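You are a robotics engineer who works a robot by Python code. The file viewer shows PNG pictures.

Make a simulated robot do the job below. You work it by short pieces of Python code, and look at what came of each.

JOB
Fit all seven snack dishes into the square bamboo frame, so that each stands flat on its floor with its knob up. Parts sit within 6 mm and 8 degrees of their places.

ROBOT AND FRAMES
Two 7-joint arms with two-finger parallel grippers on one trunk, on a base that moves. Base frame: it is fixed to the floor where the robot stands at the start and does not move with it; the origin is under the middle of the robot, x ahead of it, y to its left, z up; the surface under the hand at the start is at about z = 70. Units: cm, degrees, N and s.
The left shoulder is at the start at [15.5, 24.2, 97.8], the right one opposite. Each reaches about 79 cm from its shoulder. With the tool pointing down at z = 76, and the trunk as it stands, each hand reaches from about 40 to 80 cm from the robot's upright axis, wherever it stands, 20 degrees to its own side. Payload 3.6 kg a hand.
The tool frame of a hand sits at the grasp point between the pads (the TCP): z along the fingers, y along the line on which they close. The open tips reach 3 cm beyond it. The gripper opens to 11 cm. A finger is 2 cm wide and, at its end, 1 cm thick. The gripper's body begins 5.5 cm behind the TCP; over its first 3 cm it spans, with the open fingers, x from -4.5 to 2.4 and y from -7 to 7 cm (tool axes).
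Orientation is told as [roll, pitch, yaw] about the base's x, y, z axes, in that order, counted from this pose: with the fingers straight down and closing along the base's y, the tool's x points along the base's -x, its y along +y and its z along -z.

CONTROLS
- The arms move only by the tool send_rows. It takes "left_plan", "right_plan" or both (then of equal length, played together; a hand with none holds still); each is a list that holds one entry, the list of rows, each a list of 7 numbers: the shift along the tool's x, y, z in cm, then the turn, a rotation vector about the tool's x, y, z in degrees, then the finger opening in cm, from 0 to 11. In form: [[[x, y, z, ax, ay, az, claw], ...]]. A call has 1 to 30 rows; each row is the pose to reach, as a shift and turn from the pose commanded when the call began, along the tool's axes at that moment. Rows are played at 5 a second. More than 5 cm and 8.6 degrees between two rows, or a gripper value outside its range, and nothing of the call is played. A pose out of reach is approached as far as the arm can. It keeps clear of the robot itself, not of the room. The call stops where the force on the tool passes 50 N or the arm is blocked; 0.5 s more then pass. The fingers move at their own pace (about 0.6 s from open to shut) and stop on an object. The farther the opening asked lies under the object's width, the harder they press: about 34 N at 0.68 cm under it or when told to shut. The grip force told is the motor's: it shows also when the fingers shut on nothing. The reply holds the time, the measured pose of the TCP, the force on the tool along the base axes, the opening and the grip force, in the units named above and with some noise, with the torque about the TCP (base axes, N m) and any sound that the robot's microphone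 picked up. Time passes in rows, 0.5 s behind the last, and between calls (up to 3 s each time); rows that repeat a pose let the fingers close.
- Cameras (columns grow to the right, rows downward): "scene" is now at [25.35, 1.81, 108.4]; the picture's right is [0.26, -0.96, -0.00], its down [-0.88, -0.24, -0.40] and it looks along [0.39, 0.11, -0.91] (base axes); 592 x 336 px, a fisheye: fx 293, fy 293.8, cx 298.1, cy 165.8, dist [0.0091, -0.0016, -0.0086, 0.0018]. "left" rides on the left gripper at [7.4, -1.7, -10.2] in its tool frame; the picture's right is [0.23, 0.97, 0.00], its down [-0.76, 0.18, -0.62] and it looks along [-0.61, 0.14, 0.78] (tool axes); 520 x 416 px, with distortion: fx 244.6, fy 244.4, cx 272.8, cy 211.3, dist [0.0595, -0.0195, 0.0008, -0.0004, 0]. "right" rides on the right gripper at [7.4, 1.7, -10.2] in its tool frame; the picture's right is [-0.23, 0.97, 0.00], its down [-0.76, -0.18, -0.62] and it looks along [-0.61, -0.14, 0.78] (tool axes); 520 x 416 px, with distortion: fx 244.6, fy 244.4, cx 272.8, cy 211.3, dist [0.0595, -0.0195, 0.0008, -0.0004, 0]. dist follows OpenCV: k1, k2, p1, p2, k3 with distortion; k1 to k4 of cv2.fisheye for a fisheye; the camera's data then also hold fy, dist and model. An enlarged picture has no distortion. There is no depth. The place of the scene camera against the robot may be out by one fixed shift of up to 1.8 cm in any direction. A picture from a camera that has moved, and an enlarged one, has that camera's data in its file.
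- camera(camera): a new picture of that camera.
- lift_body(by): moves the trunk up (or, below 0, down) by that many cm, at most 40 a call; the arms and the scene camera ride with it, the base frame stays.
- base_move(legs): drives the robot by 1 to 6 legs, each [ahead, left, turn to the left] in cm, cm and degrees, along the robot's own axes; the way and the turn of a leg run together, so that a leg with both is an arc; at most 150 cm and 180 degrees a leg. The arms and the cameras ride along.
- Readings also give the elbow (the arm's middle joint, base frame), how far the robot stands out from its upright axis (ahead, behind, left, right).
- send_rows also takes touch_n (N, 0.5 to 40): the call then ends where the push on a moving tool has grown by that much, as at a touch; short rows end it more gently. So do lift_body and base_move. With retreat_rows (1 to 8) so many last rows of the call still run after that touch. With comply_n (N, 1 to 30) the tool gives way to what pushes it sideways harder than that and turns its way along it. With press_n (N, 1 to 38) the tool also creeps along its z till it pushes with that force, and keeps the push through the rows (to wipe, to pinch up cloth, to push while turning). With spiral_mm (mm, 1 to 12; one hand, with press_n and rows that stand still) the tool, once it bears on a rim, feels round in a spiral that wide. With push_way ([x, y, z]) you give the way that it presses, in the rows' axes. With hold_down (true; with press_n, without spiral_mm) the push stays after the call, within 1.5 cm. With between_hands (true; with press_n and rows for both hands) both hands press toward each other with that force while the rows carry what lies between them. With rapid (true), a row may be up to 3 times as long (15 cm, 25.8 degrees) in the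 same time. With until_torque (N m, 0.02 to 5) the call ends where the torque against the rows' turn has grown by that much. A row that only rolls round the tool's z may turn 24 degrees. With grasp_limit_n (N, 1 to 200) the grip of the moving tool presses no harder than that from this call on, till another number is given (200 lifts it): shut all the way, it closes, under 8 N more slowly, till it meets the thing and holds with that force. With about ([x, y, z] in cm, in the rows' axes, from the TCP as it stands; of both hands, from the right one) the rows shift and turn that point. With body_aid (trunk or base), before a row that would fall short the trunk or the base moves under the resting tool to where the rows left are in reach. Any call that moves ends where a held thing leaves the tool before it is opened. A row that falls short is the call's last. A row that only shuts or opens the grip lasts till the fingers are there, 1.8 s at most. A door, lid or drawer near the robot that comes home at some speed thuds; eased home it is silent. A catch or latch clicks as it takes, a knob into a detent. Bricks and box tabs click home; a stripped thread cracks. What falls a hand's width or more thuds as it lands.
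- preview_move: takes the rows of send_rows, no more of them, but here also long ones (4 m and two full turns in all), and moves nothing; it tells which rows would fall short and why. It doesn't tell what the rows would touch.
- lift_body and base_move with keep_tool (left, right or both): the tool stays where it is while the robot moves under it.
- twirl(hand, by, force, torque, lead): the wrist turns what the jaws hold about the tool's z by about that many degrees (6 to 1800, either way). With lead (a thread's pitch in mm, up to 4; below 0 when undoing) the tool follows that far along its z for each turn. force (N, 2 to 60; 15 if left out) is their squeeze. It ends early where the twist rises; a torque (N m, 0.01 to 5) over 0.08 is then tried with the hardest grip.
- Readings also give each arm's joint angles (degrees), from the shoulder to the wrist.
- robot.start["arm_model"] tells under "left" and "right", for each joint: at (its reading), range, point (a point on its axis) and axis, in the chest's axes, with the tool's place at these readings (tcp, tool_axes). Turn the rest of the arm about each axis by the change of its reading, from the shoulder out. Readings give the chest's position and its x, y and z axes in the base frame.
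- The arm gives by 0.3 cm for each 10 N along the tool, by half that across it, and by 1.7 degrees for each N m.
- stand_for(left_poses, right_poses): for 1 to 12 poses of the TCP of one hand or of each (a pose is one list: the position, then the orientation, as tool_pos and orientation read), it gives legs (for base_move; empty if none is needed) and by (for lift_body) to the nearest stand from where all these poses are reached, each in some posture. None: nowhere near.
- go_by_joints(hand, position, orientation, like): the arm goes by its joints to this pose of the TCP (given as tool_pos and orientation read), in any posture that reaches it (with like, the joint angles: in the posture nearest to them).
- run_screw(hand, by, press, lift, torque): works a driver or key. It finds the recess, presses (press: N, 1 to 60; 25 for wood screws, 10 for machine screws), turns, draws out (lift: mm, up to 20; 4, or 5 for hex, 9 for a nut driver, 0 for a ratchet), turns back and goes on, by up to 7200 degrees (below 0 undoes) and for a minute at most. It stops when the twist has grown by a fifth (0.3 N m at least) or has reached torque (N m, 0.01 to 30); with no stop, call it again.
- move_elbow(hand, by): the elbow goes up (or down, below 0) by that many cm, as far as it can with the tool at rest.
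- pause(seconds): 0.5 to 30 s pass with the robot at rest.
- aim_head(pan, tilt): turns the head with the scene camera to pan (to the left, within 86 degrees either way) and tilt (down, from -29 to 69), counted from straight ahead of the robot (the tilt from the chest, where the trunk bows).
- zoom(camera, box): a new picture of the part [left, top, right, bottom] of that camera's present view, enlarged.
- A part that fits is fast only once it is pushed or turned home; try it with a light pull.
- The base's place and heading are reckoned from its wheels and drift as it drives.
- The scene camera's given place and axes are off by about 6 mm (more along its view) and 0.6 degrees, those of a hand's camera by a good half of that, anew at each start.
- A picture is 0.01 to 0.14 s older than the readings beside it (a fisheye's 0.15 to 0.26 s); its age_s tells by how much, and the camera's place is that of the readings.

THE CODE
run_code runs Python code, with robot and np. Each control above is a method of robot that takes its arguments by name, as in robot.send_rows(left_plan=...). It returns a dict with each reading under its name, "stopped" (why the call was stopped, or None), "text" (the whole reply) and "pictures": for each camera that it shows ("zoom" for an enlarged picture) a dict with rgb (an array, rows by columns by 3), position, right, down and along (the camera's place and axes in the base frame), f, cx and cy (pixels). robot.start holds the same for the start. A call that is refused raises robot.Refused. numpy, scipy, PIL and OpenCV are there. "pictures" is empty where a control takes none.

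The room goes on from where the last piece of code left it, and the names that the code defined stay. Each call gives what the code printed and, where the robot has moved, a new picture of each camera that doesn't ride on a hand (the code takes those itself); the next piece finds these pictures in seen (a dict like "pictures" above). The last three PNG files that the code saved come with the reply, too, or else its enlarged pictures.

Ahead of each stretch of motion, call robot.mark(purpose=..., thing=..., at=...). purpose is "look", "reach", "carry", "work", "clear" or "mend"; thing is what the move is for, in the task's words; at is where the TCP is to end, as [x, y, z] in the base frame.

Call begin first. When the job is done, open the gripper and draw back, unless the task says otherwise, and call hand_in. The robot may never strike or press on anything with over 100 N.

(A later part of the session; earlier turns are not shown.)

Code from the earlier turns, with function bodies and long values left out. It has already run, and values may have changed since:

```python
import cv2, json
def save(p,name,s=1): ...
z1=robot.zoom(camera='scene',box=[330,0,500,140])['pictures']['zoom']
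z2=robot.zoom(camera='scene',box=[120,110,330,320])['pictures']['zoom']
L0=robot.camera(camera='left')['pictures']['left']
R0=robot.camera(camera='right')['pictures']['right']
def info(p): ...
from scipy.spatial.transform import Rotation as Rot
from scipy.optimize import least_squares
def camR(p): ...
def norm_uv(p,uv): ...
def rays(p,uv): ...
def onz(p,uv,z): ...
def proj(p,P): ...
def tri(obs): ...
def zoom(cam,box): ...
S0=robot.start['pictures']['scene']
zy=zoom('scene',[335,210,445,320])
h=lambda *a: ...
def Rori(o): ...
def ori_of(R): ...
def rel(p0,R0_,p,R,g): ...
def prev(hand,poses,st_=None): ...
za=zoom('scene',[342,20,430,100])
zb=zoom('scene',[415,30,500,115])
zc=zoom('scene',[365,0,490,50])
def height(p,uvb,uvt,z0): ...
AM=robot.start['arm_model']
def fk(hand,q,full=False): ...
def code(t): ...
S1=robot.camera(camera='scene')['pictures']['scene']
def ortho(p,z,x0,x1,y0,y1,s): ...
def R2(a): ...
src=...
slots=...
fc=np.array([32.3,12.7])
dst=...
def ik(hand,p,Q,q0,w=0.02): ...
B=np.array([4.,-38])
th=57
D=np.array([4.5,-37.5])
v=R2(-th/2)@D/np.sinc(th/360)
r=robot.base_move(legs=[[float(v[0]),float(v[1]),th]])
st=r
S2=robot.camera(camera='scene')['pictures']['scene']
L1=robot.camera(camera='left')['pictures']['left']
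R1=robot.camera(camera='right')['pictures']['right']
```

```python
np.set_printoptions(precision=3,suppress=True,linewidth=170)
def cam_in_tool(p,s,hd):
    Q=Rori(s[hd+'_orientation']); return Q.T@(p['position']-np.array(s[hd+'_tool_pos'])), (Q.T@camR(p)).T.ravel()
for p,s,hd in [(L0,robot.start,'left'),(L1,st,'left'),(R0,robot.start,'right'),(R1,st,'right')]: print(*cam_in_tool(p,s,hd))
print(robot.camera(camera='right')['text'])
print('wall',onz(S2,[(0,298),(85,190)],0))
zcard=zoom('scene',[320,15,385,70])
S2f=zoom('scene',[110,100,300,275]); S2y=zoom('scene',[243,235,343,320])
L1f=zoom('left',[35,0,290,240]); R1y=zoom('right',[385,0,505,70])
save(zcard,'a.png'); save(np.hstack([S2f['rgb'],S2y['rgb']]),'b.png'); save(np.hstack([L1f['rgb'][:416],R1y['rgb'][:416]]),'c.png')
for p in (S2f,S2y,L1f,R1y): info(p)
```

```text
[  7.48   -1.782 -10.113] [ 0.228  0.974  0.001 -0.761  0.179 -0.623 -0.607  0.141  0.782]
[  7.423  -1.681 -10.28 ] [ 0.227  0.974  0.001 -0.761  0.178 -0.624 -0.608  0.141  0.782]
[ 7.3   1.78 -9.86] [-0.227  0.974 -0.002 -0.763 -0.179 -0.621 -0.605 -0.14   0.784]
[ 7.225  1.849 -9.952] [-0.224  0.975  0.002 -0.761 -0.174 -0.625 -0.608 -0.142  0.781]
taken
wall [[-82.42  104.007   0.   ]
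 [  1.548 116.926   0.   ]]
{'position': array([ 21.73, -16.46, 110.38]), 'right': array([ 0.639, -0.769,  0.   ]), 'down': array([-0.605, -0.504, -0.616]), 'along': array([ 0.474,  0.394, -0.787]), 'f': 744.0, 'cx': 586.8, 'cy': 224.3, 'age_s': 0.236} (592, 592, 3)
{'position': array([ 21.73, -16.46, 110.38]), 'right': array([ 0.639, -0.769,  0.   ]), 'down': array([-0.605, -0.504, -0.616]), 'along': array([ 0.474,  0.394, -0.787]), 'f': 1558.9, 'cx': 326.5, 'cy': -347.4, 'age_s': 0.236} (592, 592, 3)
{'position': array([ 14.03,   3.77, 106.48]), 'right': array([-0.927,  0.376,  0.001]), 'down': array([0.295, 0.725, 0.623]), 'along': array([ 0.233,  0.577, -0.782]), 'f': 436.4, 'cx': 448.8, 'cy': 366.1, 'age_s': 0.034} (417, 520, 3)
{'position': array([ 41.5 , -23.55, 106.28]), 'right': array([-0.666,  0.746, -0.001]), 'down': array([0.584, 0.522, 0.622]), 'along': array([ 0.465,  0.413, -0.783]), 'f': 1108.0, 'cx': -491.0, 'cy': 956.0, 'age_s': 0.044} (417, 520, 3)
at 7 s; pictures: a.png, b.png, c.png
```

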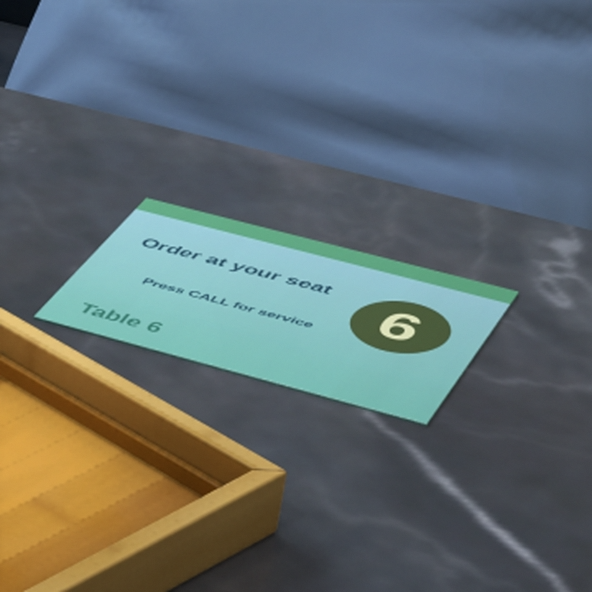

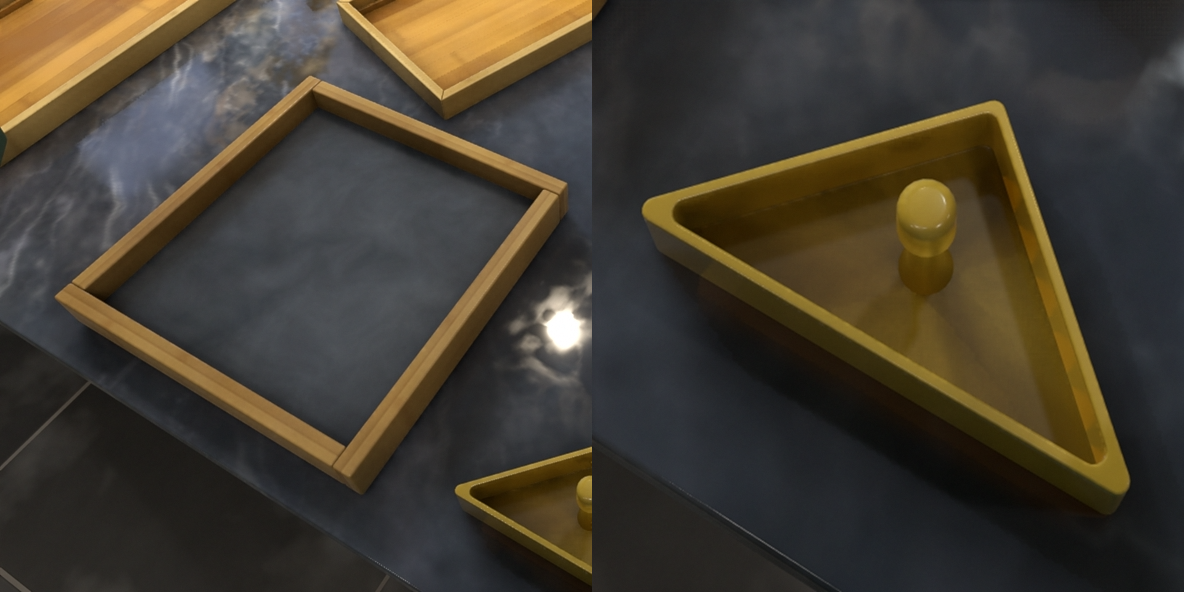

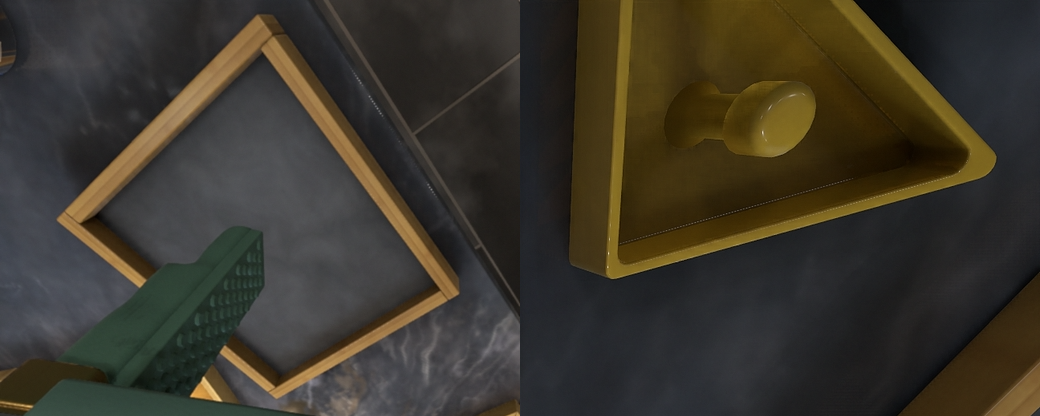

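```python
lib=r'''
from scipy.ndimage import map_coordinates, gaussian_filter1d
s2=np.sqrt(2)
KIND={'y':'M','g1':'L','g2':'L','r1':'S','r2':'S','w':'Q','b':'P'}
def tri_(hh): return np.array([[2*hh/3,0],[-hh/3,hh],[-hh/3,-hh]])
UNIT={'L':tri_(2.),'M':tri_(s2),'S':tri_(1.),'Q':np.array([[1,1],[-1,1],[-1,-1],[1,-1]])/s2,'P':np.array([[1.5,-.5],[.5,.5],[-1.5,.5],[-.5,-.5]])}
SQ=np.array([[1,1],[-1,1],[-1,-1],[1,-1.]])
def normals(V):
    e=np.roll(V,-1,0)-V; e/=np.linalg.norm(e,axis=1,keepdims=True); return np.c_[e[:,1],-e[:,0]]
def miter(V):
    n=normals(V);m=np.roll(n,1,0); return (n+m)/(1+(n*m).sum(1))[:,None]
MIT={k:miter(v) for k,v in UNIT.items()}; NRM={k:normals(v) for k,v in UNIT.items()}; NSQ=normals(SQ)
def poly(k,X,extra=0): return UNIT[k]*X['shape'][0]/4-MIT[k]*(X['shape'][1]+extra)
def rv(v):
    return cv2.Rodrigues(np.radians(np.asarray(v,float)))[0]
def opose(x): return x[:3], rv([x[4],x[5],0])@rv([0,0,x[3]])
BV=0.08
def edges(obj,X):
    # key -> (A,B,outward normal, bevel)
    p,R=opose(X[obj]);out={}
    def add(tag,V,N,z,r):
        W=np.c_[V,np.full(len(V),z)]@R.T+p; M=np.c_[N,np.zeros(len(V))]@R.T
        for i in range(len(V)): out[tag,i]=(W[i],W[(i+1)%len(V)],M[i],r)
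    if obj.startswith('F'):
        A,T,H,zb=X['fshape']
        add('ot',SQ*(A/2+T-BV),NSQ,H-BV,BV); add('ob',SQ*(A/2+T-BV),NSQ,-zb+BV,BV)
        add('it',SQ*(A/2+BV),-NSQ,H-BV,BV); add('ib',SQ*(A/2),-NSQ,0,0)
    else:
        k=KIND[obj.split('@')[0]]; H,T=X['shape'][2:4]
        add('ot',poly(k,X,BV),NRM[k],H-BV,BV); add('ob',poly(k,X,BV+X['shape'][4]),NRM[k],BV,BV)
        add('it',poly(k,X,T-BV),-NRM[k],H-BV,BV)
    return out
def cpose(pic,X):
    if 'R' not in pic: pic['R']=camR(pic)
    c=X[pic['cam']]+X.get(pic['shot'],np.zeros(6))
    return pic['position']+pic['R']@c[:3], pic['R']@rv(c[3:])
def cor(pic,X_=None):
    o,R=cpose(pic,X_ or X); q=dict(pic); q.update(position=o,right=R[:,0],down=R[:,1],along=R[:,2]); return q
def par(name,val,sig): X[name]=np.array(val,float); PRI[name]=(np.array(val,float),np.array(sig,float))
def reg(pic,cam,shot,sig=(.02,.03)):
    pic['cam']=cam;pic['shot']=shot
    if shot not in X: par(shot,np.zeros(6),[sig[0]]*3+[sig[1]]*3)
    return pic
SC={'F':(1,0,-1),'y':(.5,.5,-1),'r':(1,-.5,-.5),'g':(-1,1,0),'b':(-1,0,1),'w':(.2,.2,.2)}
def hidden(P,o,objs):
    hid=np.zeros(len(P),bool)
    d=o-P; d/=d[:,2:3]
    for ob in objs:
        p,R=opose(X[ob]); ztop=X['fshape'][2] if ob[0]=='F' else 4.9
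        if P[:,2].min()>p[2]+ztop: continue
        zs=p[2]+np.arange(0,ztop+.05,.1)
        dz=zs[None,:]-P[:,2:3]; W=(P[:,None,:]+d[:,None,:]*dz[...,None]-p)@R; ok=dz>0
        if ob[0]=='F':
            m=np.abs(W[...,:2]).max(-1); A,T=X['fshape'][:2]; ins=(m>A/2-.06)&(m<A/2+T+.06)
        else:
            k=KIND[ob.split('@')[0]];V=poly(k,X,-.06);N=NRM[k]
            ins=((W[...,:2]@N.T-(V*N).sum(1)).max(-1)<0)&(W[...,2]<X['shape'][2]); ins|=np.linalg.norm(W[...,:2],axis=-1)<.85
        hid|=(ins&ok).any(1)
    return hid
def measure(pic,obj,win=.3,others=(),tags=None,skip=(),mode='score',thr=2.0):
    q=cor(pic);o=q['position'];img=np.asarray(pic['rgb'],float);Hh,Ww=img.shape[:2];res=[]
    for key,(A,B,n,r) in edges(obj,X).items():
        if key in skip: continue
        if key[0] not in (tags or (('ot','ob','it','ib') if obj[0]=='F' else ('ot','ob'))): continue
        facing=n@(o-A)>0
        if facing!=(key[0][1]=='b'): continue
        L=np.linalg.norm(B-A);t=(B-A)/L; m=np.cross(t,o-A);m/=np.linalg.norm(m)
        sg=1 if m@n>0 else -1; m*=sg
        s=np.linspace(.7,L-.7,int(L*5)); P=A+s[:,None]*t+m*r
        if len(others): P=P[~hidden(P,o,[x for x in others if x!=obj])]
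        if len(P)<8: continue
        P=P[(P-o)@q['along']>1]
        if len(P)<8: continue
        uv=proj(q,P);uv2=proj(q,P+m*.1)
        tt=uv[-1]-uv[0];tt/=np.linalg.norm(tt);nn=np.array([tt[1],-tt[0]]);sc=((uv2-uv)@nn).mean()*10
        if sc<0: nn=-nn;sc=-sc
        ok=(uv[:,0]>4)&(uv[:,0]<Ww-5)&(uv[:,1]>4)&(uv[:,1]<Hh-5)
        if 'mask' in pic and ok.any(): ok[ok]&=~pic['mask'][uv[ok,1].astype(int),uv[ok,0].astype(int)]
        uv=uv[ok]
        if len(uv)<8: continue
        w=max(win*sc,2.); off=np.arange(-w-3,w+3.01,.25)
        pr=0
        for dt in (-1.5,0,1.5):
            G=uv[:,None,:]+off[None,:,None]*nn+dt*tt
            pr=pr+np.stack([map_coordinates(img[...,c],[G[...,1],G[...,0]],order=1,mode='nearest') for c in range(3)],-1)/3
        dg=gaussian_filter1d(pr,3.5,axis=1,order=1)*4
        g=-dg@np.array(SC[obj[0]],float); gm=np.linalg.norm(dg,axis=-1)
        if mode=='mag': g=gm
        u=(uv-uv.mean(0))@tt;u/=np.abs(u).max();best=(-1e9,0,0);ar=np.arange(len(u));gc=np.sign(g)*np.abs(g)**.7
        aa=np.arange(-w,w+.01,.5)
        for b in np.arange(-w*.7,w*.7+.01,.5):
            idx=np.clip(np.round((aa[:,None]+b*u-off[0])*4).astype(int),0,len(off)-1);v=gc[ar,idx].mean(1);j=v.argmax()
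            if v[j]>best[0]: best=(v[j],aa[j],b)
        c0=best[1]+best[2]*u
        near=np.abs(off[None,:]-c0[:,None])<=1.6
        j=np.where(near,gm,-1).argmax(1);e=off[j];good=(g[ar,j]>thr)&(np.abs(e-c0)<1.35)
        if good.sum()<8: continue
        for it in range(3):
            co=np.polyfit(u[good],e[good],1);rs=e-np.polyval(co,u);g2=good&(np.abs(rs)<max(.3,2.2*rs[good].std()))
            if g2.sum()>=6: good=g2
        if good.sum()<max(8,.3*len(u)): continue
        um,us=u[good].mean(),u[good].std();ue=np.array([um-us,um+us])
        base=np.c_[np.polyval(np.polyfit(u,uv[:,0],1),ue),np.polyval(np.polyfit(u,uv[:,1],1),ue)]
        pts=base+np.polyval(co,ue)[:,None]*nn
        sig=np.hypot(.012,.25/sc)*max(1,np.sqrt(25/good.sum()))*(1.6 if key[0][1]=='b' else 1)
        res.append(dict(pic=pic,obj=obj,key=key,d=np.c_[norm_uv(pic,pts),np.ones(2)],sg=sg,sig=sig,raw=(uv+e[:,None]*nn)[good]))
    return res
def resid(obs,X):
    E={};C={};out=[]
    for ob in obs:
        if ob['obj'] not in E: E[ob['obj']]=edges(ob['obj'],X)
        if id(ob['pic']) not in C: C[id(ob['pic'])]=cpose(ob['pic'],X)
    A=np.array([E[ob['obj']][ob['key']][0] for ob in obs]);B=np.array([E[ob['obj']][ob['key']][1] for ob in obs]);r=np.array([E[ob['obj']][ob['key']][3] for ob in obs])
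    o=np.array([C[id(ob['pic'])][0] for ob in obs]);R=np.array([C[id(ob['pic'])][1] for ob in obs])
    d=np.einsum('nij,nkj->nki',R,np.array([ob['d'] for ob in obs]))
    m=np.cross((B-A)[:,None,:],-d);m/=np.linalg.norm(m,axis=-1,keepdims=True);m*=np.array([ob['sg'] for ob in obs])[:,None,None]
    return (m*(o-A)[:,None,:]).sum(-1)-r[:,None]
def solve(obs,free=None,iters=5):
    deps=[{ob['obj'],ob['pic']['cam'],ob['pic']['shot'],'fshape' if ob['obj'][0]=='F' else 'shape'} for ob in obs]
    names=sorted(set().union(*deps)); names=[n for n in names if free is None or n in free]
    sig=np.array([ob['sig'] for ob in obs])[:,None]; idx=[(n,i) for n in names for i in range(len(X[n]))]
    for it in range(iters):
        r0=resid(obs,X);J=np.zeros((len(obs),2,len(idx)))
        for c,(n,i) in enumerate(idx):
            sel=[k for k,dp in enumerate(deps) if n in dp]
            X[n][i]+=1e-4; J[sel,:,c]=(resid([obs[k] for k in sel],X)-r0[sel])/1e-4; X[n][i]-=1e-4
        z=np.sqrt(((r0/sig)**2).mean(1,keepdims=True)); w=1/sig/(np.sqrt(1+(z/2)**2) if it>0 else 1)
        Jw=(J*w[...,None]).reshape(-1,len(idx));rw=(r0*w).ravel()
        ps=np.array([PRI[n][1][i] for n,i in idx]);pr=np.array([X[n][i]-PRI[n][0][i] for n,i in idx])
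        Hs=Jw.T@Jw+np.diag(1/ps**2);dx=-np.linalg.solve(Hs,Jw.T@rw+pr/ps**2)
        for (n,i),v in zip(idx,dx): X[n][i]+=v
    sd=np.sqrt(np.diag(np.linalg.inv(Hs)))
    for n in names: SD[n]=np.array([s for (m,i),s in zip(idx,sd) if m==n])
    r=resid(obs,X); return r
def report(names):
    for n in names: print(n.ljust(8),X[n],'+-',SD.get(n))
def bad(obs,lim=.06):
    r=resid(obs,X); print('n',len(obs),'median abs',np.median(np.abs(r)).round(4))
    for ob,e in zip(obs,r):
        if np.abs(e).max()>lim: print('  ',ob['pic']['shot'],ob['obj'],ob['key'],e)
def overlay(pic,objs,obs=(),s=2):
    im=cv2.resize(np.asarray(pic['rgb'],np.uint8),None,fx=s,fy=s,interpolation=cv2.INTER_CUBIC); im=(255*(im/255)**.8).astype(np.uint8)
    q=cor(pic);o=q['position'];f=lambda uv:np.clip(np.round(((uv+.5)*s-.5)*16),-1e7,1e7).astype(np.int32)
    for obj in objs:
        for key,(A,B,n,r) in edges(obj,X).items():
            facing=n@(o-A)>0
            if facing!=(key[0][1]=='b'): continue
            m=np.cross(B-A,o-A);m/=np.linalg.norm(m);m*=np.sign(m@n)
            cv2.polylines(im,[f(proj(q,np.linspace(A,B,8)+m*r))],False,(255,0,255),1,cv2.LINE_AA,4)
        if obj[0]!='F':
            p,R=opose(X[obj]);a=np.linspace(0,2*np.pi,40)
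            for z,rr in KNOB: cv2.polylines(im,[f(proj(q,np.c_[rr*np.cos(a),rr*np.sin(a),np.full(40,z)]@R.T+p))],False,(0,255,255),1,cv2.LINE_AA,4)
    for ob in obs:
        if ob['pic'] is pic:
            for u in f(ob['raw'][::2]): cv2.circle(im,tuple(int(v) for v in u),20,(0,255,0),-1,cv2.LINE_AA,4)
    return im
def tile(ims,cols=2):
    Hh=max(i.shape[0] for i in ims);Ww=max(i.shape[1] for i in ims);rows=-(-len(ims)//cols);T=np.zeros((rows*Hh,cols*Ww,3),np.uint8)
    for k,i in enumerate(ims): T[k//cols*Hh:k//cols*Hh+i.shape[0],k%cols*Ww:k%cols*Ww+i.shape[1]]=i
    return T
'''
exec(lib)
X={};PRI={};SD={};KNOB=[(4.4,.7),(3.4,.7)]
par('left',np.zeros(6),[.22]*3+[.25]*3);par('right',np.zeros(6),[.22]*3+[.25]*3);par('scene',np.zeros(6),[1.2]*3+[.5]*3);par('scene0',np.zeros(6),[3]*3+[2.]*3)
par('shape',[20.3,.125,2.5,.3,0],[1,.2,.3,.1,.05]);par('fshape',[20.4,1.2,1.8,.3],[1,.3,.4,.3])
for p in (S2,S2f,S2y): reg(p,'scene','S2')
for p in (L1,L1f): reg(p,'left','L1')
for p in (R1,R1y): reg(p,'right','R1')
for p in (S0,z1,z2,zy,za,zb,zc): reg(p,'scene0','S0')
print(onz(S2f,[(311,76),(567,184),(351,479),(55,296)],72.1))
print(onz(L1f,[(276,397),(57,219),(274,35),(459,293)],72.1))
print(onz(S2y,[(335,206)],74.8),onz(R1y,[(267,114)],74.8))
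print(onz(S2y,[(409,100)],72.5),onz(R1y,[(88,279)],72.5))
```

```text
[[42.316 28.438 72.1  ]
 [46.582  5.972 72.1  ]
 [24.178  1.383 72.1  ]
 [19.847 24.002 72.1  ]]
[[42.936 26.096 72.1  ]
 [47.469  3.613 72.1  ]
 [24.465  0.393 72.1  ]
 [20.324 21.783 72.1  ]]
[[31.007 -8.993 74.8  ]] [[ 30.615 -10.352  74.8  ]]
[[34.845 -8.253 72.5  ]] [[34.533 -9.499 72.5  ]]
at 7 s; pictures: none, as the robot has not moved
```

```python
X['scene'][:3]=camR(S2).T@[0,-1.7,0]; X['scene0'][:3]=camR(S0).T@[.5,-1.5,0]
FLAT=[5,5,1.5,20,1e-3,1e-3]
par('F',[33.5,13.0,70.3,11.2,0,0],FLAT); par('y',[30.75,-10.5,70,11.7,0,0],FLAT)
jobs=[(S2f,'F'),(L1f,'F'),(z2,'F'),(S2y,'y'),(R1y,'y'),(zy,'y')]
for win in (.7,.25,.12):
    OBS=sum([measure(p,o,win) for p,o in jobs],[]); solve(OBS); bad(OBS)
report(['F','y','shape','fshape','scene','scene0','left','right'])
save(tile([overlay(p,[o],OBS,1) for p,o in jobs],3),'a.png')
```

```text
n 33 median abs 0.0044
   L1 F ('ib', 0) [-0.711 -0.71 ]
   S0 F ('ib', 3) [-0.879 -0.863]
   S2 y ('ob', 1) [-0.355 -0.353]
n 33 median abs 0.0063
n 33 median abs 0.0063
F        [32.879 12.506 71.726 11.126 -0.    -0.   ] +- [0.202 0.262 0.349 0.187 0.001 0.001]
y        [ 30.314 -10.676  70.53   11.124  -0.      0.   ] +- [0.187 0.186 0.383 0.196 0.001 0.001]
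shape    [19.862  0.245  3.122  0.3   -0.037] +- [0.81  0.12  0.181 0.1   0.044]
fshape   [19.822  1.177  1.753  0.999] +- [0.185 0.017 0.032 0.061]
scene    [ 1.079  0.57  -0.49  -0.152  0.048  0.013] +- [0.209 0.202 0.199 0.124 0.144 0.157]
scene0   [ 1.417 -0.7   -0.317 -0.562  0.52   0.54 ] +- [0.22  0.219 0.179 0.168 0.163 0.182]
left     [-0.002  0.01   0.115 -0.019  0.305  0.163] +- [0.208 0.182 0.175 0.149 0.151 0.158]
right    [ 0.01  -0.01  -0.056  0.029  0.032  0.021] +- [0.213 0.178 0.176 0.228 0.218 0.205]
at 7 s; pictures: a.png
```

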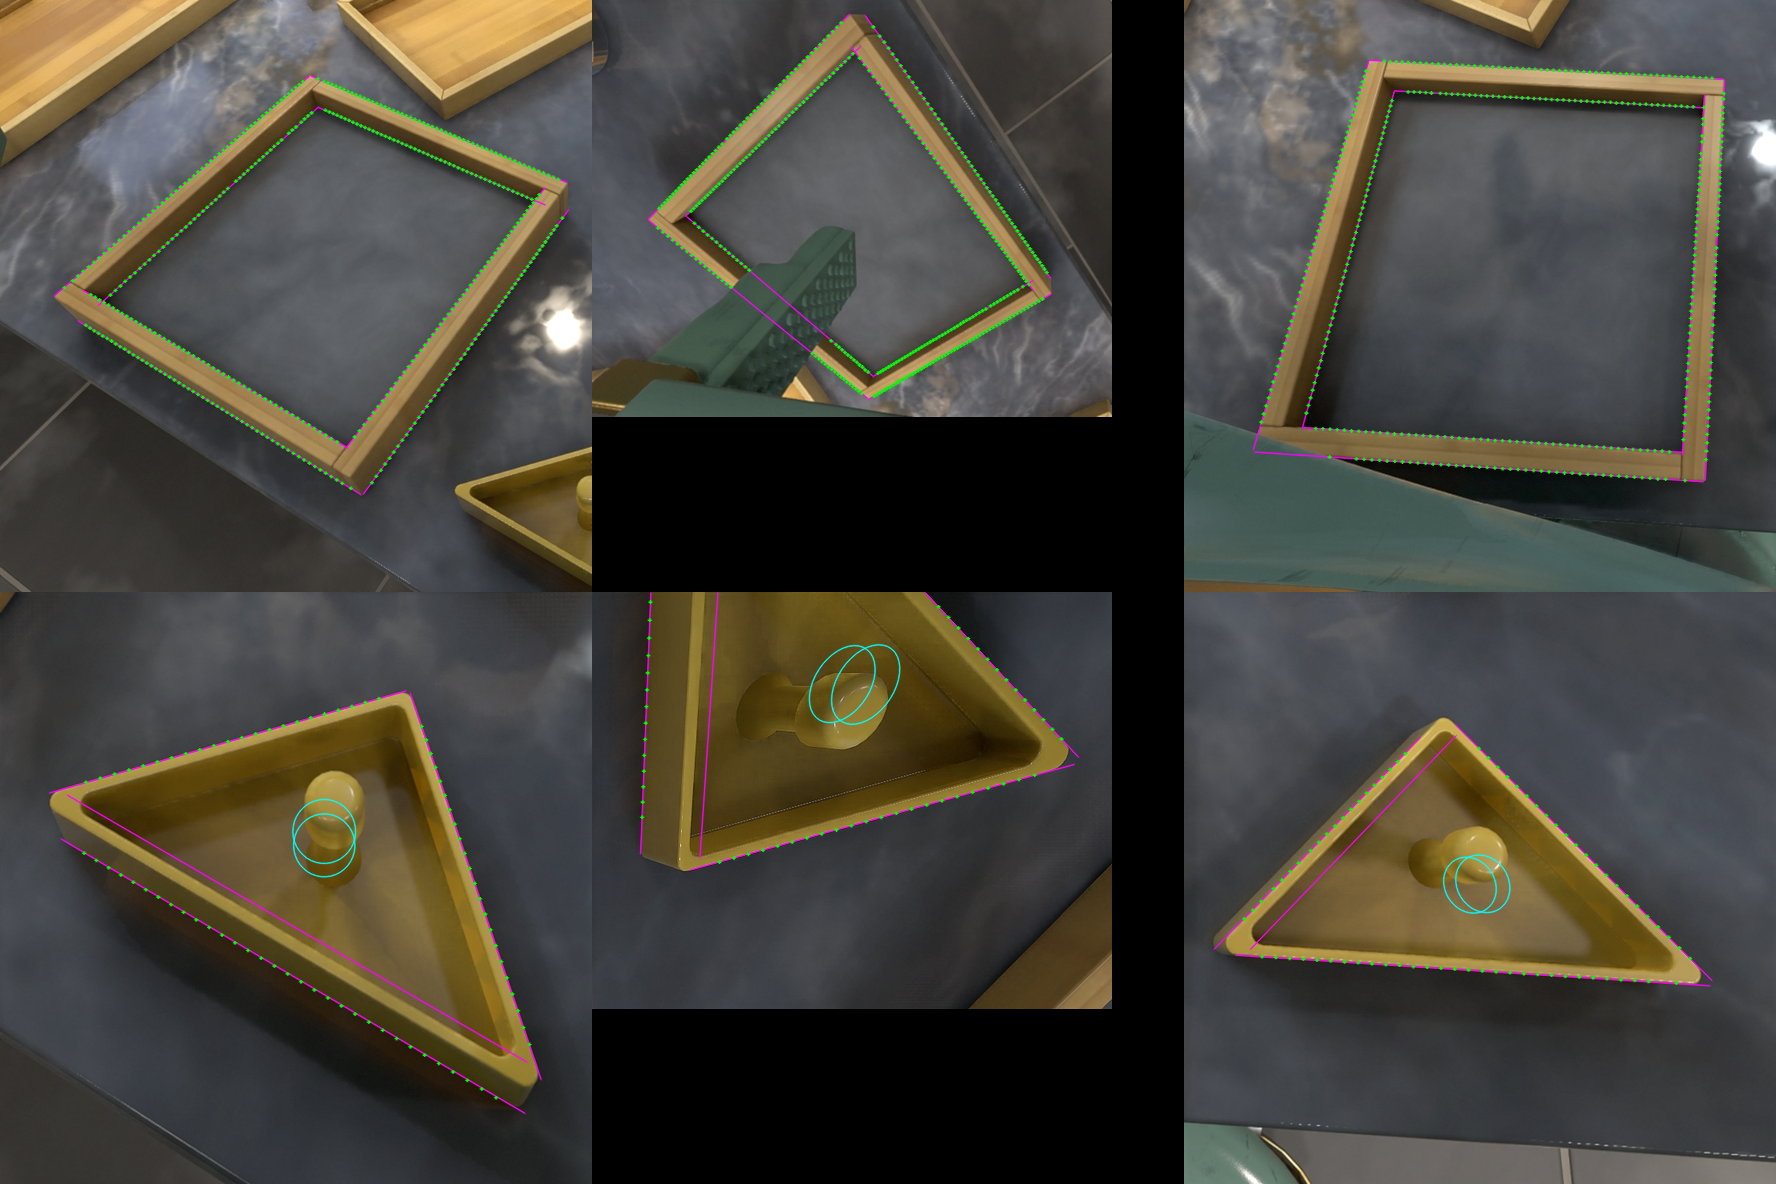

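```python
def tri_(hh): r=hh*(s2-1); return np.array([[hh-r,0],[-r,hh],[-r,-hh]])
UNIT.update(L=tri_(2.),M=tri_(s2),S=tri_(1.))
X['shape'][:]=[19.7,.125,2.45,.3,0]; X['y'][:3]=[30.85,-10.57,70.9]
init={'b':(za,(447,358),-9.2),'r1':(za,(906,596),-99.4),'g1':(zb,(700,449),80.6),'g2':(zc,(882,460),-99.3),'r2':(zc,(554,446),80.5),'w':(zc,(263,522),-9.2)}
for n,(p,uv,t) in init.items():
    P=onz(cor(p),h(*uv),75.9)[0]; par(n,[P[0],P[1],71.2,t-.4,0,0],FLAT); print(n,P)
def zoom_at(wide,P,margin=6,minsize=88):
    uv=proj(cor(wide),P);Hh,Ww=wide['rgb'].shape[:2]
    lo=uv.min(0)-margin;hi=uv.max(0)+margin;c=(lo+hi)/2;hw=np.maximum((hi-lo)/2,[minsize/2,minsize*.4])
    lo=np.clip(c-hw,0,[Ww-20,Hh-20]);hi=np.clip(c+hw,20,[Ww,Hh])
    z=zoom(wide['cam'],[round(lo[0]),round(lo[1]),round(hi[0]),round(hi[1])]); return reg(z,wide['cam'],wide['shot'])
def pts_of(*objs): return np.array([e[0] for o in objs for e in edges(o,X).values()])
S2b=zoom_at(S2,pts_of('b','r1'));S2g=zoom_at(S2,pts_of('g1','g2'));R1b=zoom_at(R1,pts_of('b','r1'));R1g=zoom_at(R1,pts_of('g1'))
R1f=reg(zoom('right',[420,30,520,170]),'right','R1')
TR=['b','r1','g1','g2','r2','w']
jobs2=[(za,'b'),(za,'r1'),(zb,'g1'),(zc,'g2'),(zc,'r2'),(zc,'w')]
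jobs3=[(S2b,'b'),(S2b,'r1'),(S2g,'g1'),(S2g,'g2'),(R1b,'b'),(R1b,'r1'),(R1g,'g1'),(R1f,'F')]
O1=[o for o in OBS if not(o['obj']=='y' and o['key'][0]=='ob') and not(o['obj']=='F' and o['key'][0]=='ob')]
for win in (.6,.2):
    O2=sum([measure(p,o,win,TR) for p,o in jobs2],[]); solve(O1+O2); bad(O1+O2)
for win in (.7,.25,.12):
    O3=sum([measure(p,o,win,TR,tags=('ot','it','ib') if o=='F' else None) for p,o in jobs3],[]); OBS=O1+O2+O3; solve(OBS); bad(OBS)
report(['F','y']+TR+['shape','fshape','scene','scene0','left','right'])
save(tile([overlay(p,TR+['y','F'],OBS,1) for p in (za,zc,S2b,S2g,S2y,zy,R1b,R1g,R1y)],3),'a.png')
```

```text
b [66.525 -3.022 75.9  ]
r1 [63.62  -9.833 75.9  ]
g1 [ 69.504 -21.197  75.9  ]
g2 [ 84.69  -22.128  75.9  ]
r2 [ 82.976 -13.412  75.9  ]
w [77.787 -6.003 75.9  ]
n 47 median abs 0.0016
n 47 median abs 0.0017
n 70 median abs 0.0044
   S0 g2 ('ob', 1) [-0.458 -0.458]
   S2 g1 ('ob', 1) [0.07  0.057]
   R1 g1 ('ob', 1) [-0.067 -0.042]
n 71 median abs 0.0046
   S0 g2 ('ob', 1) [-0.455 -0.448]
   S2 g1 ('ob', 1) [0.071 0.057]
   R1 g1 ('ob', 1) [-0.067 -0.044]
n 71 median abs 0.0046
   S0 g2 ('ob', 1) [-0.456 -0.449]
   S2 g1 ('ob', 1) [0.07  0.056]
   R1 g1 ('ob', 1) [-0.068 -0.045]
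F        [32.797 12.446 71.835 11.176 -0.    -0.   ] +- [0.181 0.24  0.282 0.167 0.001 0.001]
y        [ 30.922 -10.466  70.406  11.172   0.      0.   ] +- [0.167 0.167 0.287 0.191 0.001 0.001]
b        [66.517 -3.051 70.934 -9.873  0.    -0.   ] +- [0.335 0.201 0.286 0.19  0.001 0.001]
r1       [  63.428   -9.874   70.988 -100.004   -0.      -0.   ] +- [0.311 0.189 0.284 0.223 0.001 0.001]
g1       [ 69.341 -21.106  71.066  79.967  -0.      0.   ] +- [0.356 0.213 0.285 0.185 0.001 0.001]
g2       [ 84.534 -22.076  71.098 -99.959   0.      0.   ] +- [0.465 0.241 0.289 0.204 0.001 0.001]
r2       [ 83.03  -13.45   70.954  80.032  -0.      0.   ] +- [0.506 0.233 0.328 0.335 0.001 0.001]
w        [ 77.74   -6.021  71.034 -10.044   0.      0.   ] +- [0.432 0.215 0.3   0.344 0.001 0.001]
shape    [19.232  0.016  2.646  0.3    0.105] +- [0.176 0.015 0.029 0.1   0.016]
fshape   [19.766  1.173  1.748  0.3  ] +- [0.148 0.016 0.03  0.3  ]
scene    [ 1.066  0.376 -0.562 -0.359  0.028 -0.099] +- [0.179 0.172 0.175 0.095 0.118 0.137]
scene0   [ 1.564 -0.469 -0.3   -0.346  0.314  0.608] +- [0.192 0.182 0.157 0.098 0.105 0.156]
left     [ 0.012 -0.011  0.071  0.004  0.324  0.124] +- [0.2   0.174 0.157 0.148 0.143 0.145]
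right    [ 0.016  0.023 -0.027 -0.037 -0.065  0.082] +- [0.203 0.167 0.157 0.106 0.142 0.139]
at 7 s; pictures: a.png
```

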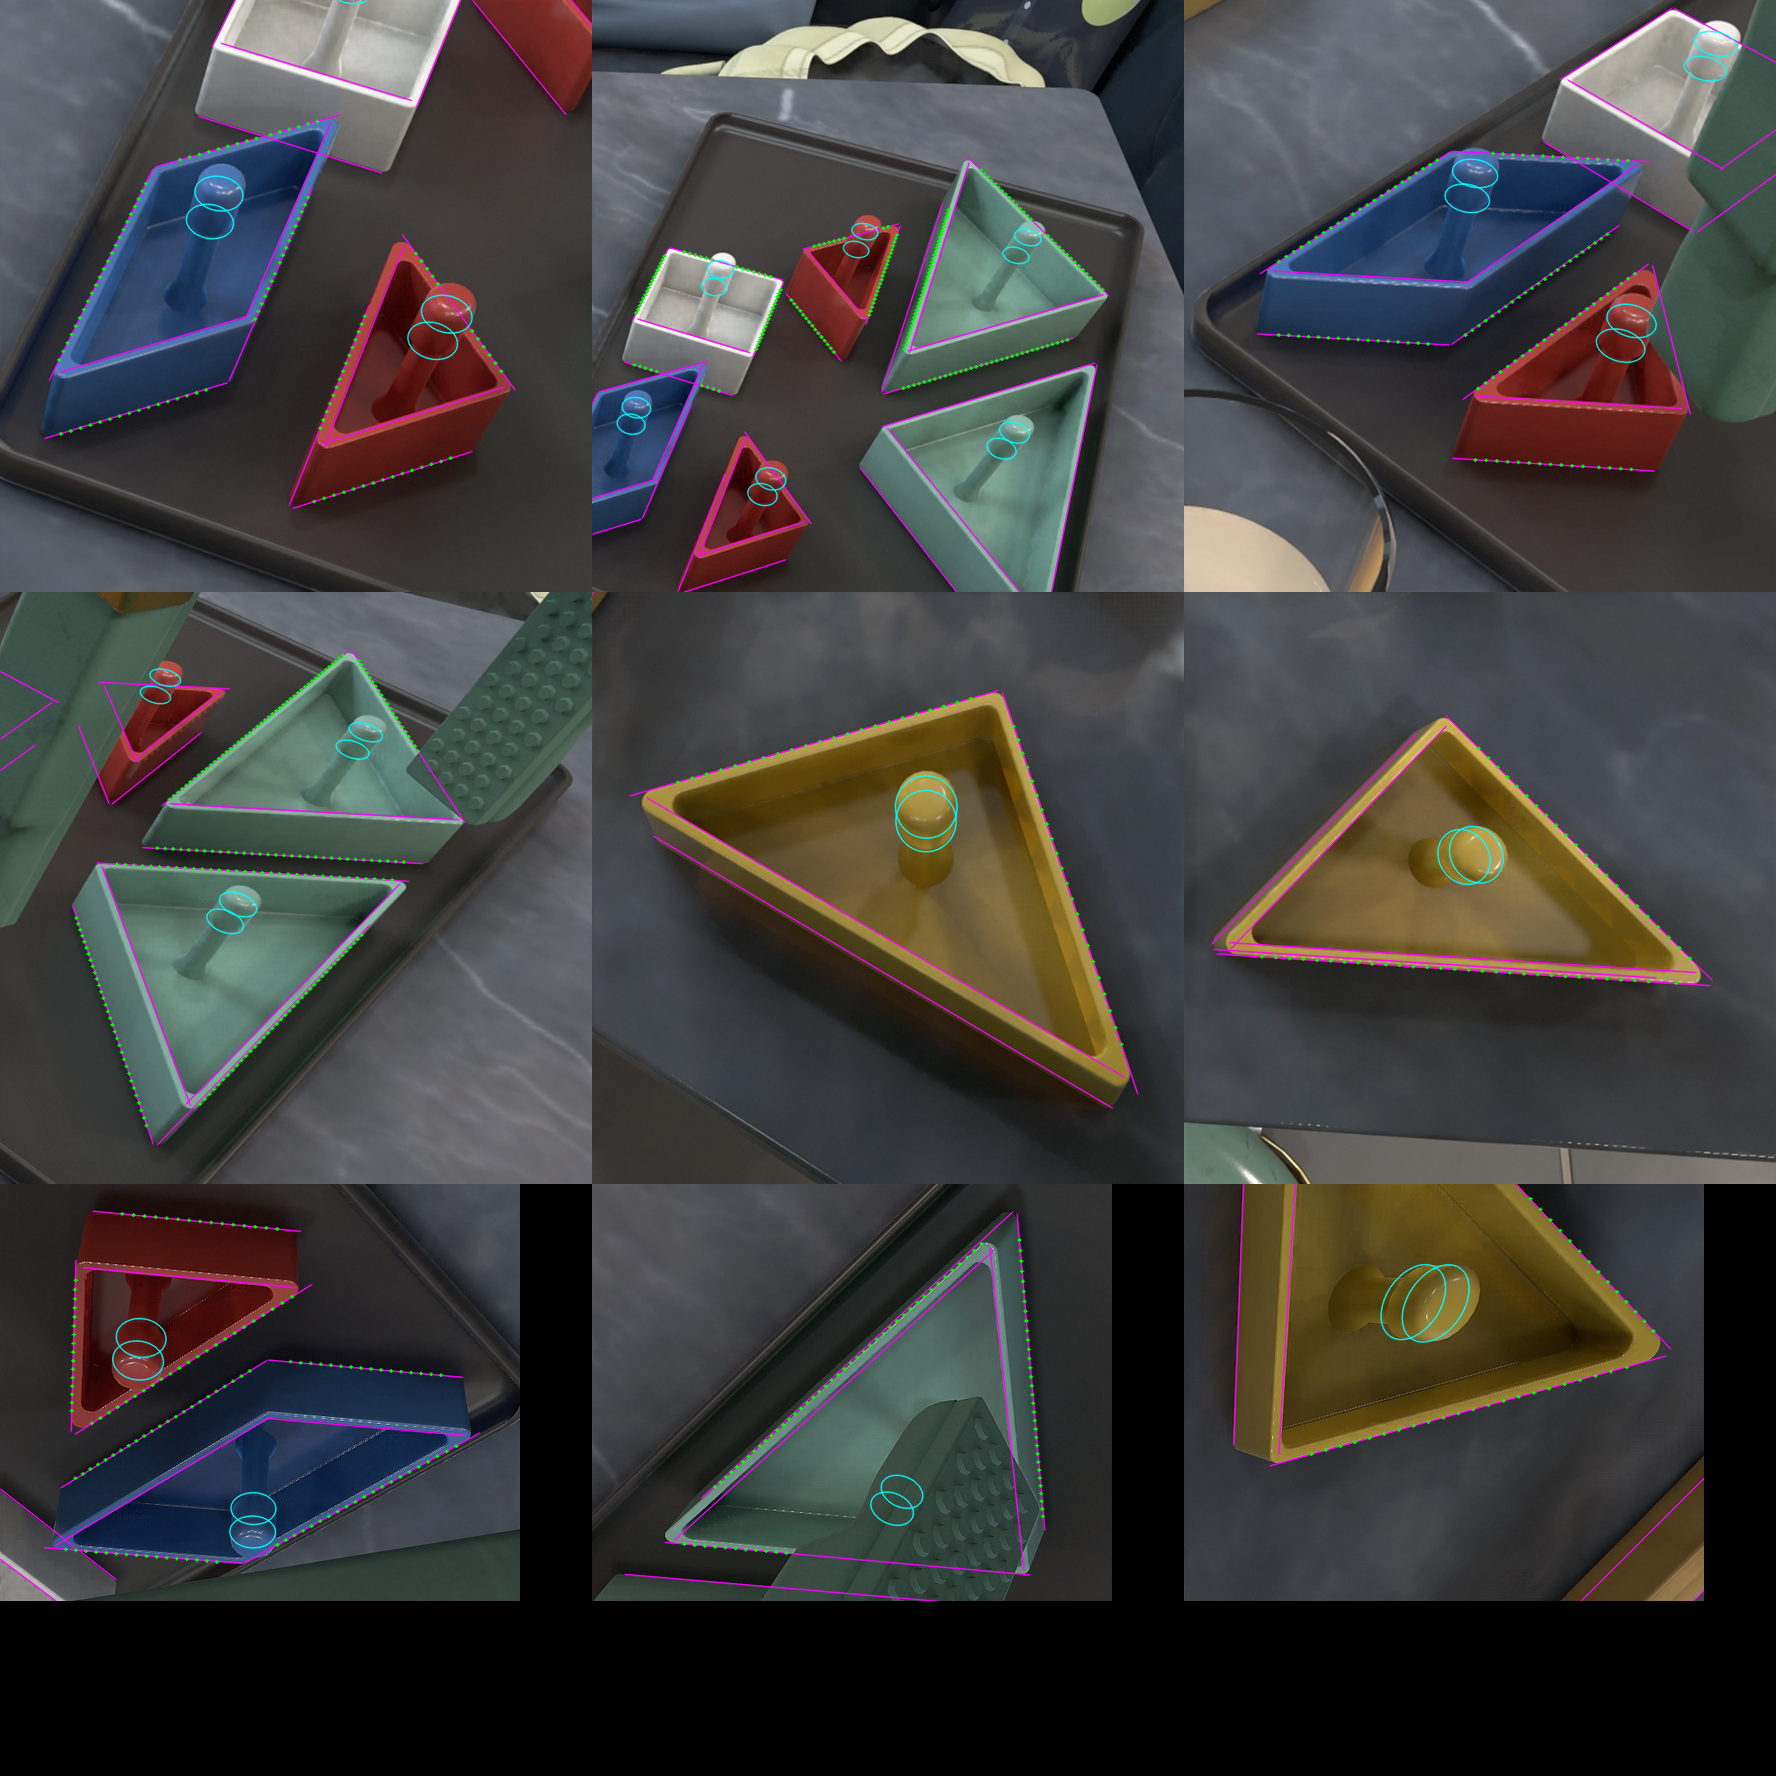

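```python
S2gl=reg(zoom('scene',[298,128,392,230]),'scene','S2')
S2c=reg(zoom('scene',[170,200,260,280]),'scene','S2')
save(tile([S2gl['rgb'],overlay(S2c,['F'],(),1)]),'a.png',1.5)
print(tri([(cor(S0),(414,140)),(cor(S2),(344,157)),(cor(R1),(385,155))]))
lib2=r'''
CIT={'left':[],'right':[]}
def note_cit(p,s,hd):
    Q=Rori(s[hd+'_orientation']); CIT[hd].append((Q.T@(p['position']-np.array(s[hd+'_tool_pos'])),Q.T@camR(p)))
def tool_of(p,hd='right'):
    t=np.mean([c[0] for c in CIT[hd]],0);M=Rot.from_matrix([c[1] for c in CIT[hd]]).mean().as_matrix()
    Q=camR(p)@M.T; return p['position']-Q@t,Q
def now(hd='right'): return tool_of(robot.camera(camera=hd)['pictures'][hd],hd)
GRIP={'left':11.,'right':11.}
def plan(hd,way,Q1,g,fr=None,v=4.2,w=7.8,blend=5,n=None,turn=None,gspan=(0,.6),start=None,ease=3):
    p0,Q0=start or now(hd)
    rvw=Rot.from_matrix(Q1@Q0.T).as_rotvec(degrees=True)
    P=np.vstack([p0,way]).astype(float)
    if fr is None:
        c=np.r_[0,np.cumsum(np.linalg.norm(np.diff(P,axis=0),axis=1))]; f=c/max(c[-1],1e-9)
    else: f=np.r_[0,fr]
    P=np.c_[P,f];D=[P[0]]
    for i in range(1,len(P)-1):
        la=np.linalg.norm((P[i]-P[i-1])[:3]);lb=np.linalg.norm((P[i+1]-P[i])[:3])
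        a=P[i]+(P[i-1]-P[i])*min(.5,blend/la);b=P[i]+(P[i+1]-P[i])*min(.5,blend/lb)
        for t in np.linspace(0,1,15): D.append((1-t)**2*a+2*t*(1-t)*P[i]+t*t*b)
    D.append(P[-1]);D=np.array(D);dD=np.diff(D,axis=0)
    cost=np.r_[0,np.cumsum(np.maximum(np.linalg.norm(dD[:,:3],axis=1)/v,np.abs(dD[:,3])*np.linalg.norm(rvw)/w)+1e-9)]
    def prof(n):
        k=np.arange(n)+.5; return np.minimum(1,np.minimum((k+.25)/ease,(n-k)/(ease+.5)))
    if n is None:
        n=2
        while prof(n).sum()<cost[-1]: n+=1
    s=np.cumsum(prof(n));s*=cost[-1]/s[-1];rows=[]
    for k,si in enumerate(s):
        d=np.array([np.interp(si,cost,D[:,j]) for j in range(4)])
        gg=GRIP[hd]+(g-GRIP[hd])*np.clip(((k+1)/n-gspan[0])/(gspan[1]-gspan[0]),0,1)
        rows.append([float(x) for x in rel(p0,Q0,d[:3],rv(rvw*d[3])@Q0,gg)])
    return rows
def brief(r,hd='right'):
    print('t',r['time_s'],'stopped',r['stopped'],*[f"| {k} {r.get(hd+'_'+k)}" for k in ('tool_pos','orientation','force','torque','grip_width','grip_force','joint angles','elbow')],'chest',r['chest position'])
    known=('left_','right_','time_s','trunk travel','robot x','stands out','chest','head pan')
    for l in r['text'].splitlines():
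        if not l.startswith(known) or 'mean' in l: print('   >>',l)
def send(right=None,left=None,**kw):
    global st
    if right is not None: kw['right_plan']=[right]
    if left is not None: kw['left_plan']=[left]
    st=robot.send_rows(**kw)
    for hd,rows in (('right',right),('left',left)):
        if rows is not None:
            GRIP[hd]=rows[-1][6]; brief(st,hd); note_cit(robot.camera(camera=hd)['pictures'][hd],st,hd)
    return st
def mark(purpose,thing,at): robot.mark(purpose=purpose,thing=thing,at=[round(float(x),2) for x in at])
def Y(a): return Rori([0,0,a])
'''
exec(lib2)
for p,s,hd in [(L0,robot.start,'left'),(L1,st,'left'),(R0,robot.start,'right'),(R1,st,'right')]: note_cit(p,s,hd)
QL=Rori([0,-22,-22]); print(QL[:,2])
rl=plan('left',[[8,24,95]],QL,11)
rr=plan('right',[[33,-12,89],[30.9,-10.5,82]],Y(8),4,n=len(rl))
print(len(rl),robot.preview_move(left_plan=[rl],right_plan=[rr])['text'])
```

```text
(array([42.415, -7.825, 83.615]), [np.float64(0.12078618530713488), np.float64(0.09145274033691013), np.float64(0.20803188532744088)])
[ 0.347 -0.14  -0.927]
14 every row is in reach
at 7 s; pictures: scene, a.png
```

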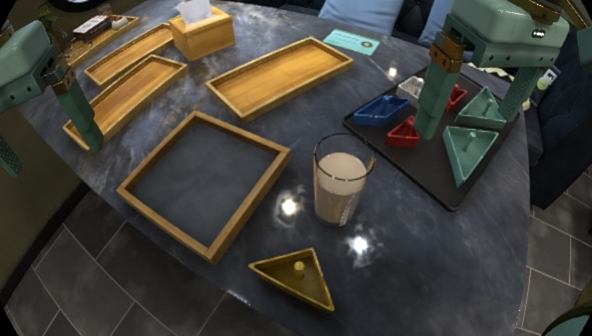

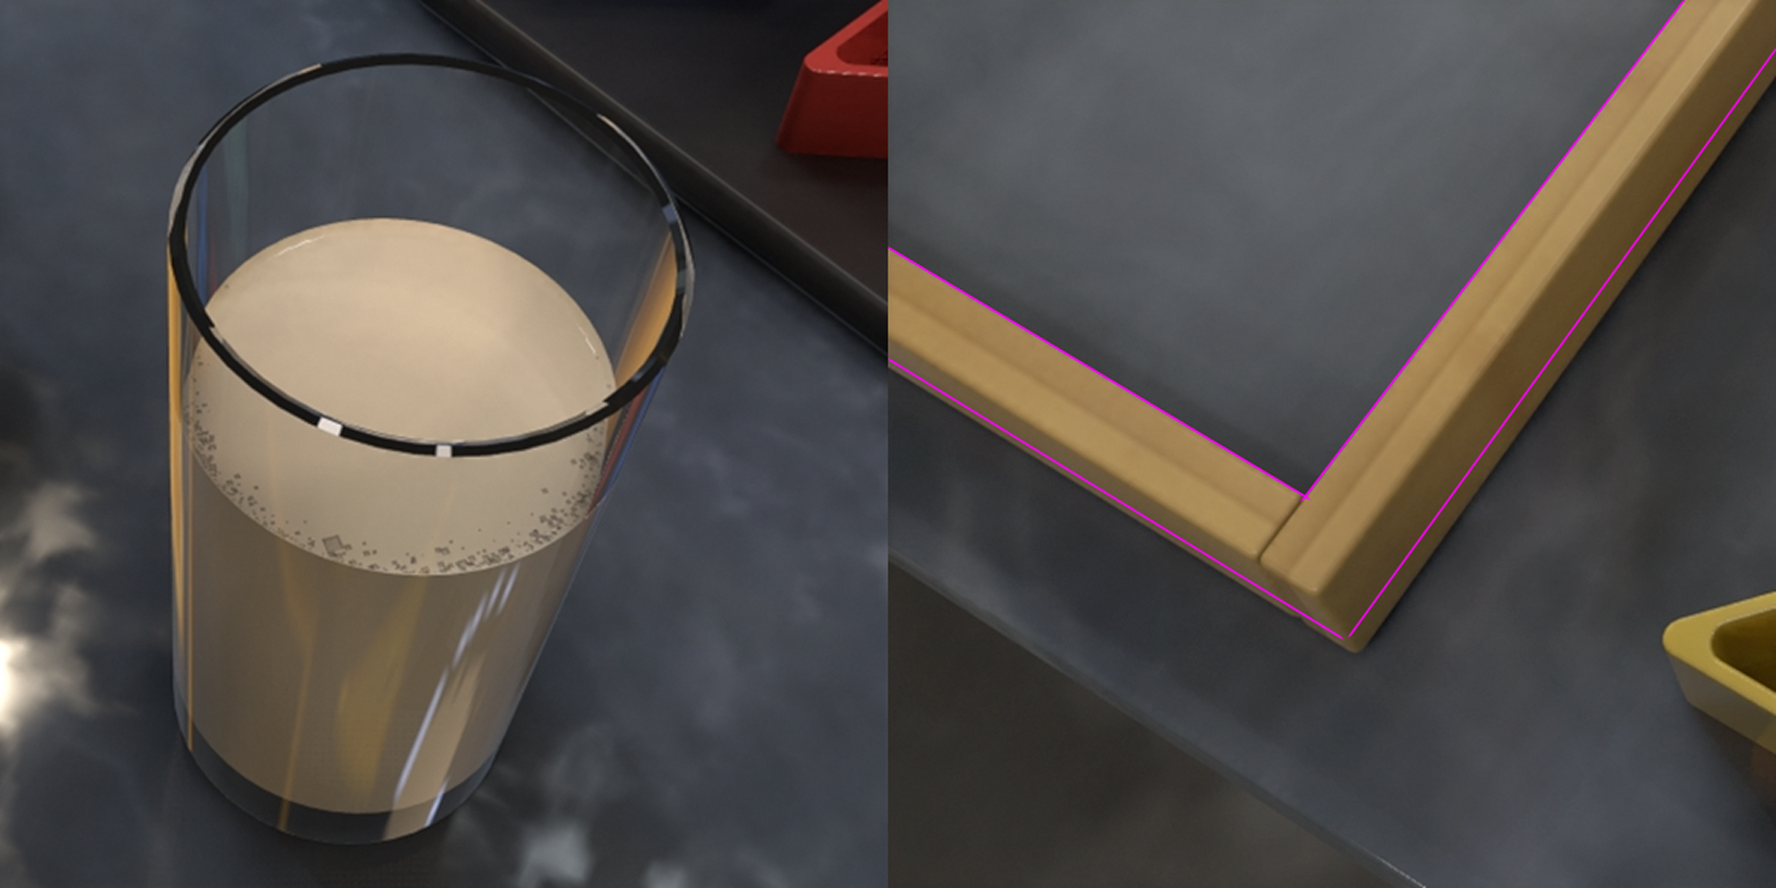

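```python
mark('reach','yellow snack dish',[30.9,-10.5,82])
send(right=rr,left=rl)
NS=[2]
def shots(cams=('scene','left','right')):
    NS[0]+=1
    return {c:reg(robot.camera(camera=c)['pictures'][c],c,c[0].upper()+str(NS[0])) for c in cams}
W=shots()
save(tile([overlay(W['left'],['F','y'],(),2),overlay(W['right'],['F','y'],(),2)]),'a.png')
print(W['scene']['position'],now())
```

```text
t 10.8 stopped None | tool_pos [30.91, -10.57, 82.02] | orientation [0.1, 0.2, 8.1] | force [1.5, -0.1, -0.9] | torque [-0.01, 0.01, -0.02] | grip_width 4.01 | grip_force 0.1 | joint angles [104.1, 22.4, -75.4, 135.3, -134.3, 129.9, -68.1] | elbow [57.43, -19.65, 94.34] chest [11.97, -26.12, 98.57]
   >> left joints allow a turn about the tool's z of: [200.0, -180.0]
   >> right joints allow a turn about the tool's z of: [260.0, -120.0]
t 10.8 stopped None | tool_pos [7.99, 23.82, 95.09] | orientation [-0.1, -21.9, -21.8] | force [-0.2, 0.7, -0.2] | torque [-0.01, 0.0, -0.01] | grip_width 11.01 | grip_force 0.0 | joint angles [113.0, 69.5, -62.0, 105.6, 155.2, -123.6, 9.0] | elbow [-22.2, 16.16, 99.14] chest [11.97, -26.12, 98.57]
   >> left joints allow a turn about the tool's z of: [200.0, -180.0]
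   >> right joints allow a turn about the tool's z of: [260.0, -120.0]
[ 21.71 -16.42 110.36] (array([ 30.845, -10.636,  82.123]), array([[-0.99 , -0.139, -0.002],
       [-0.139,  0.99 ,  0.001],
       [ 0.002,  0.002, -1.   ]]))
at 11 s; pictures: scene
```

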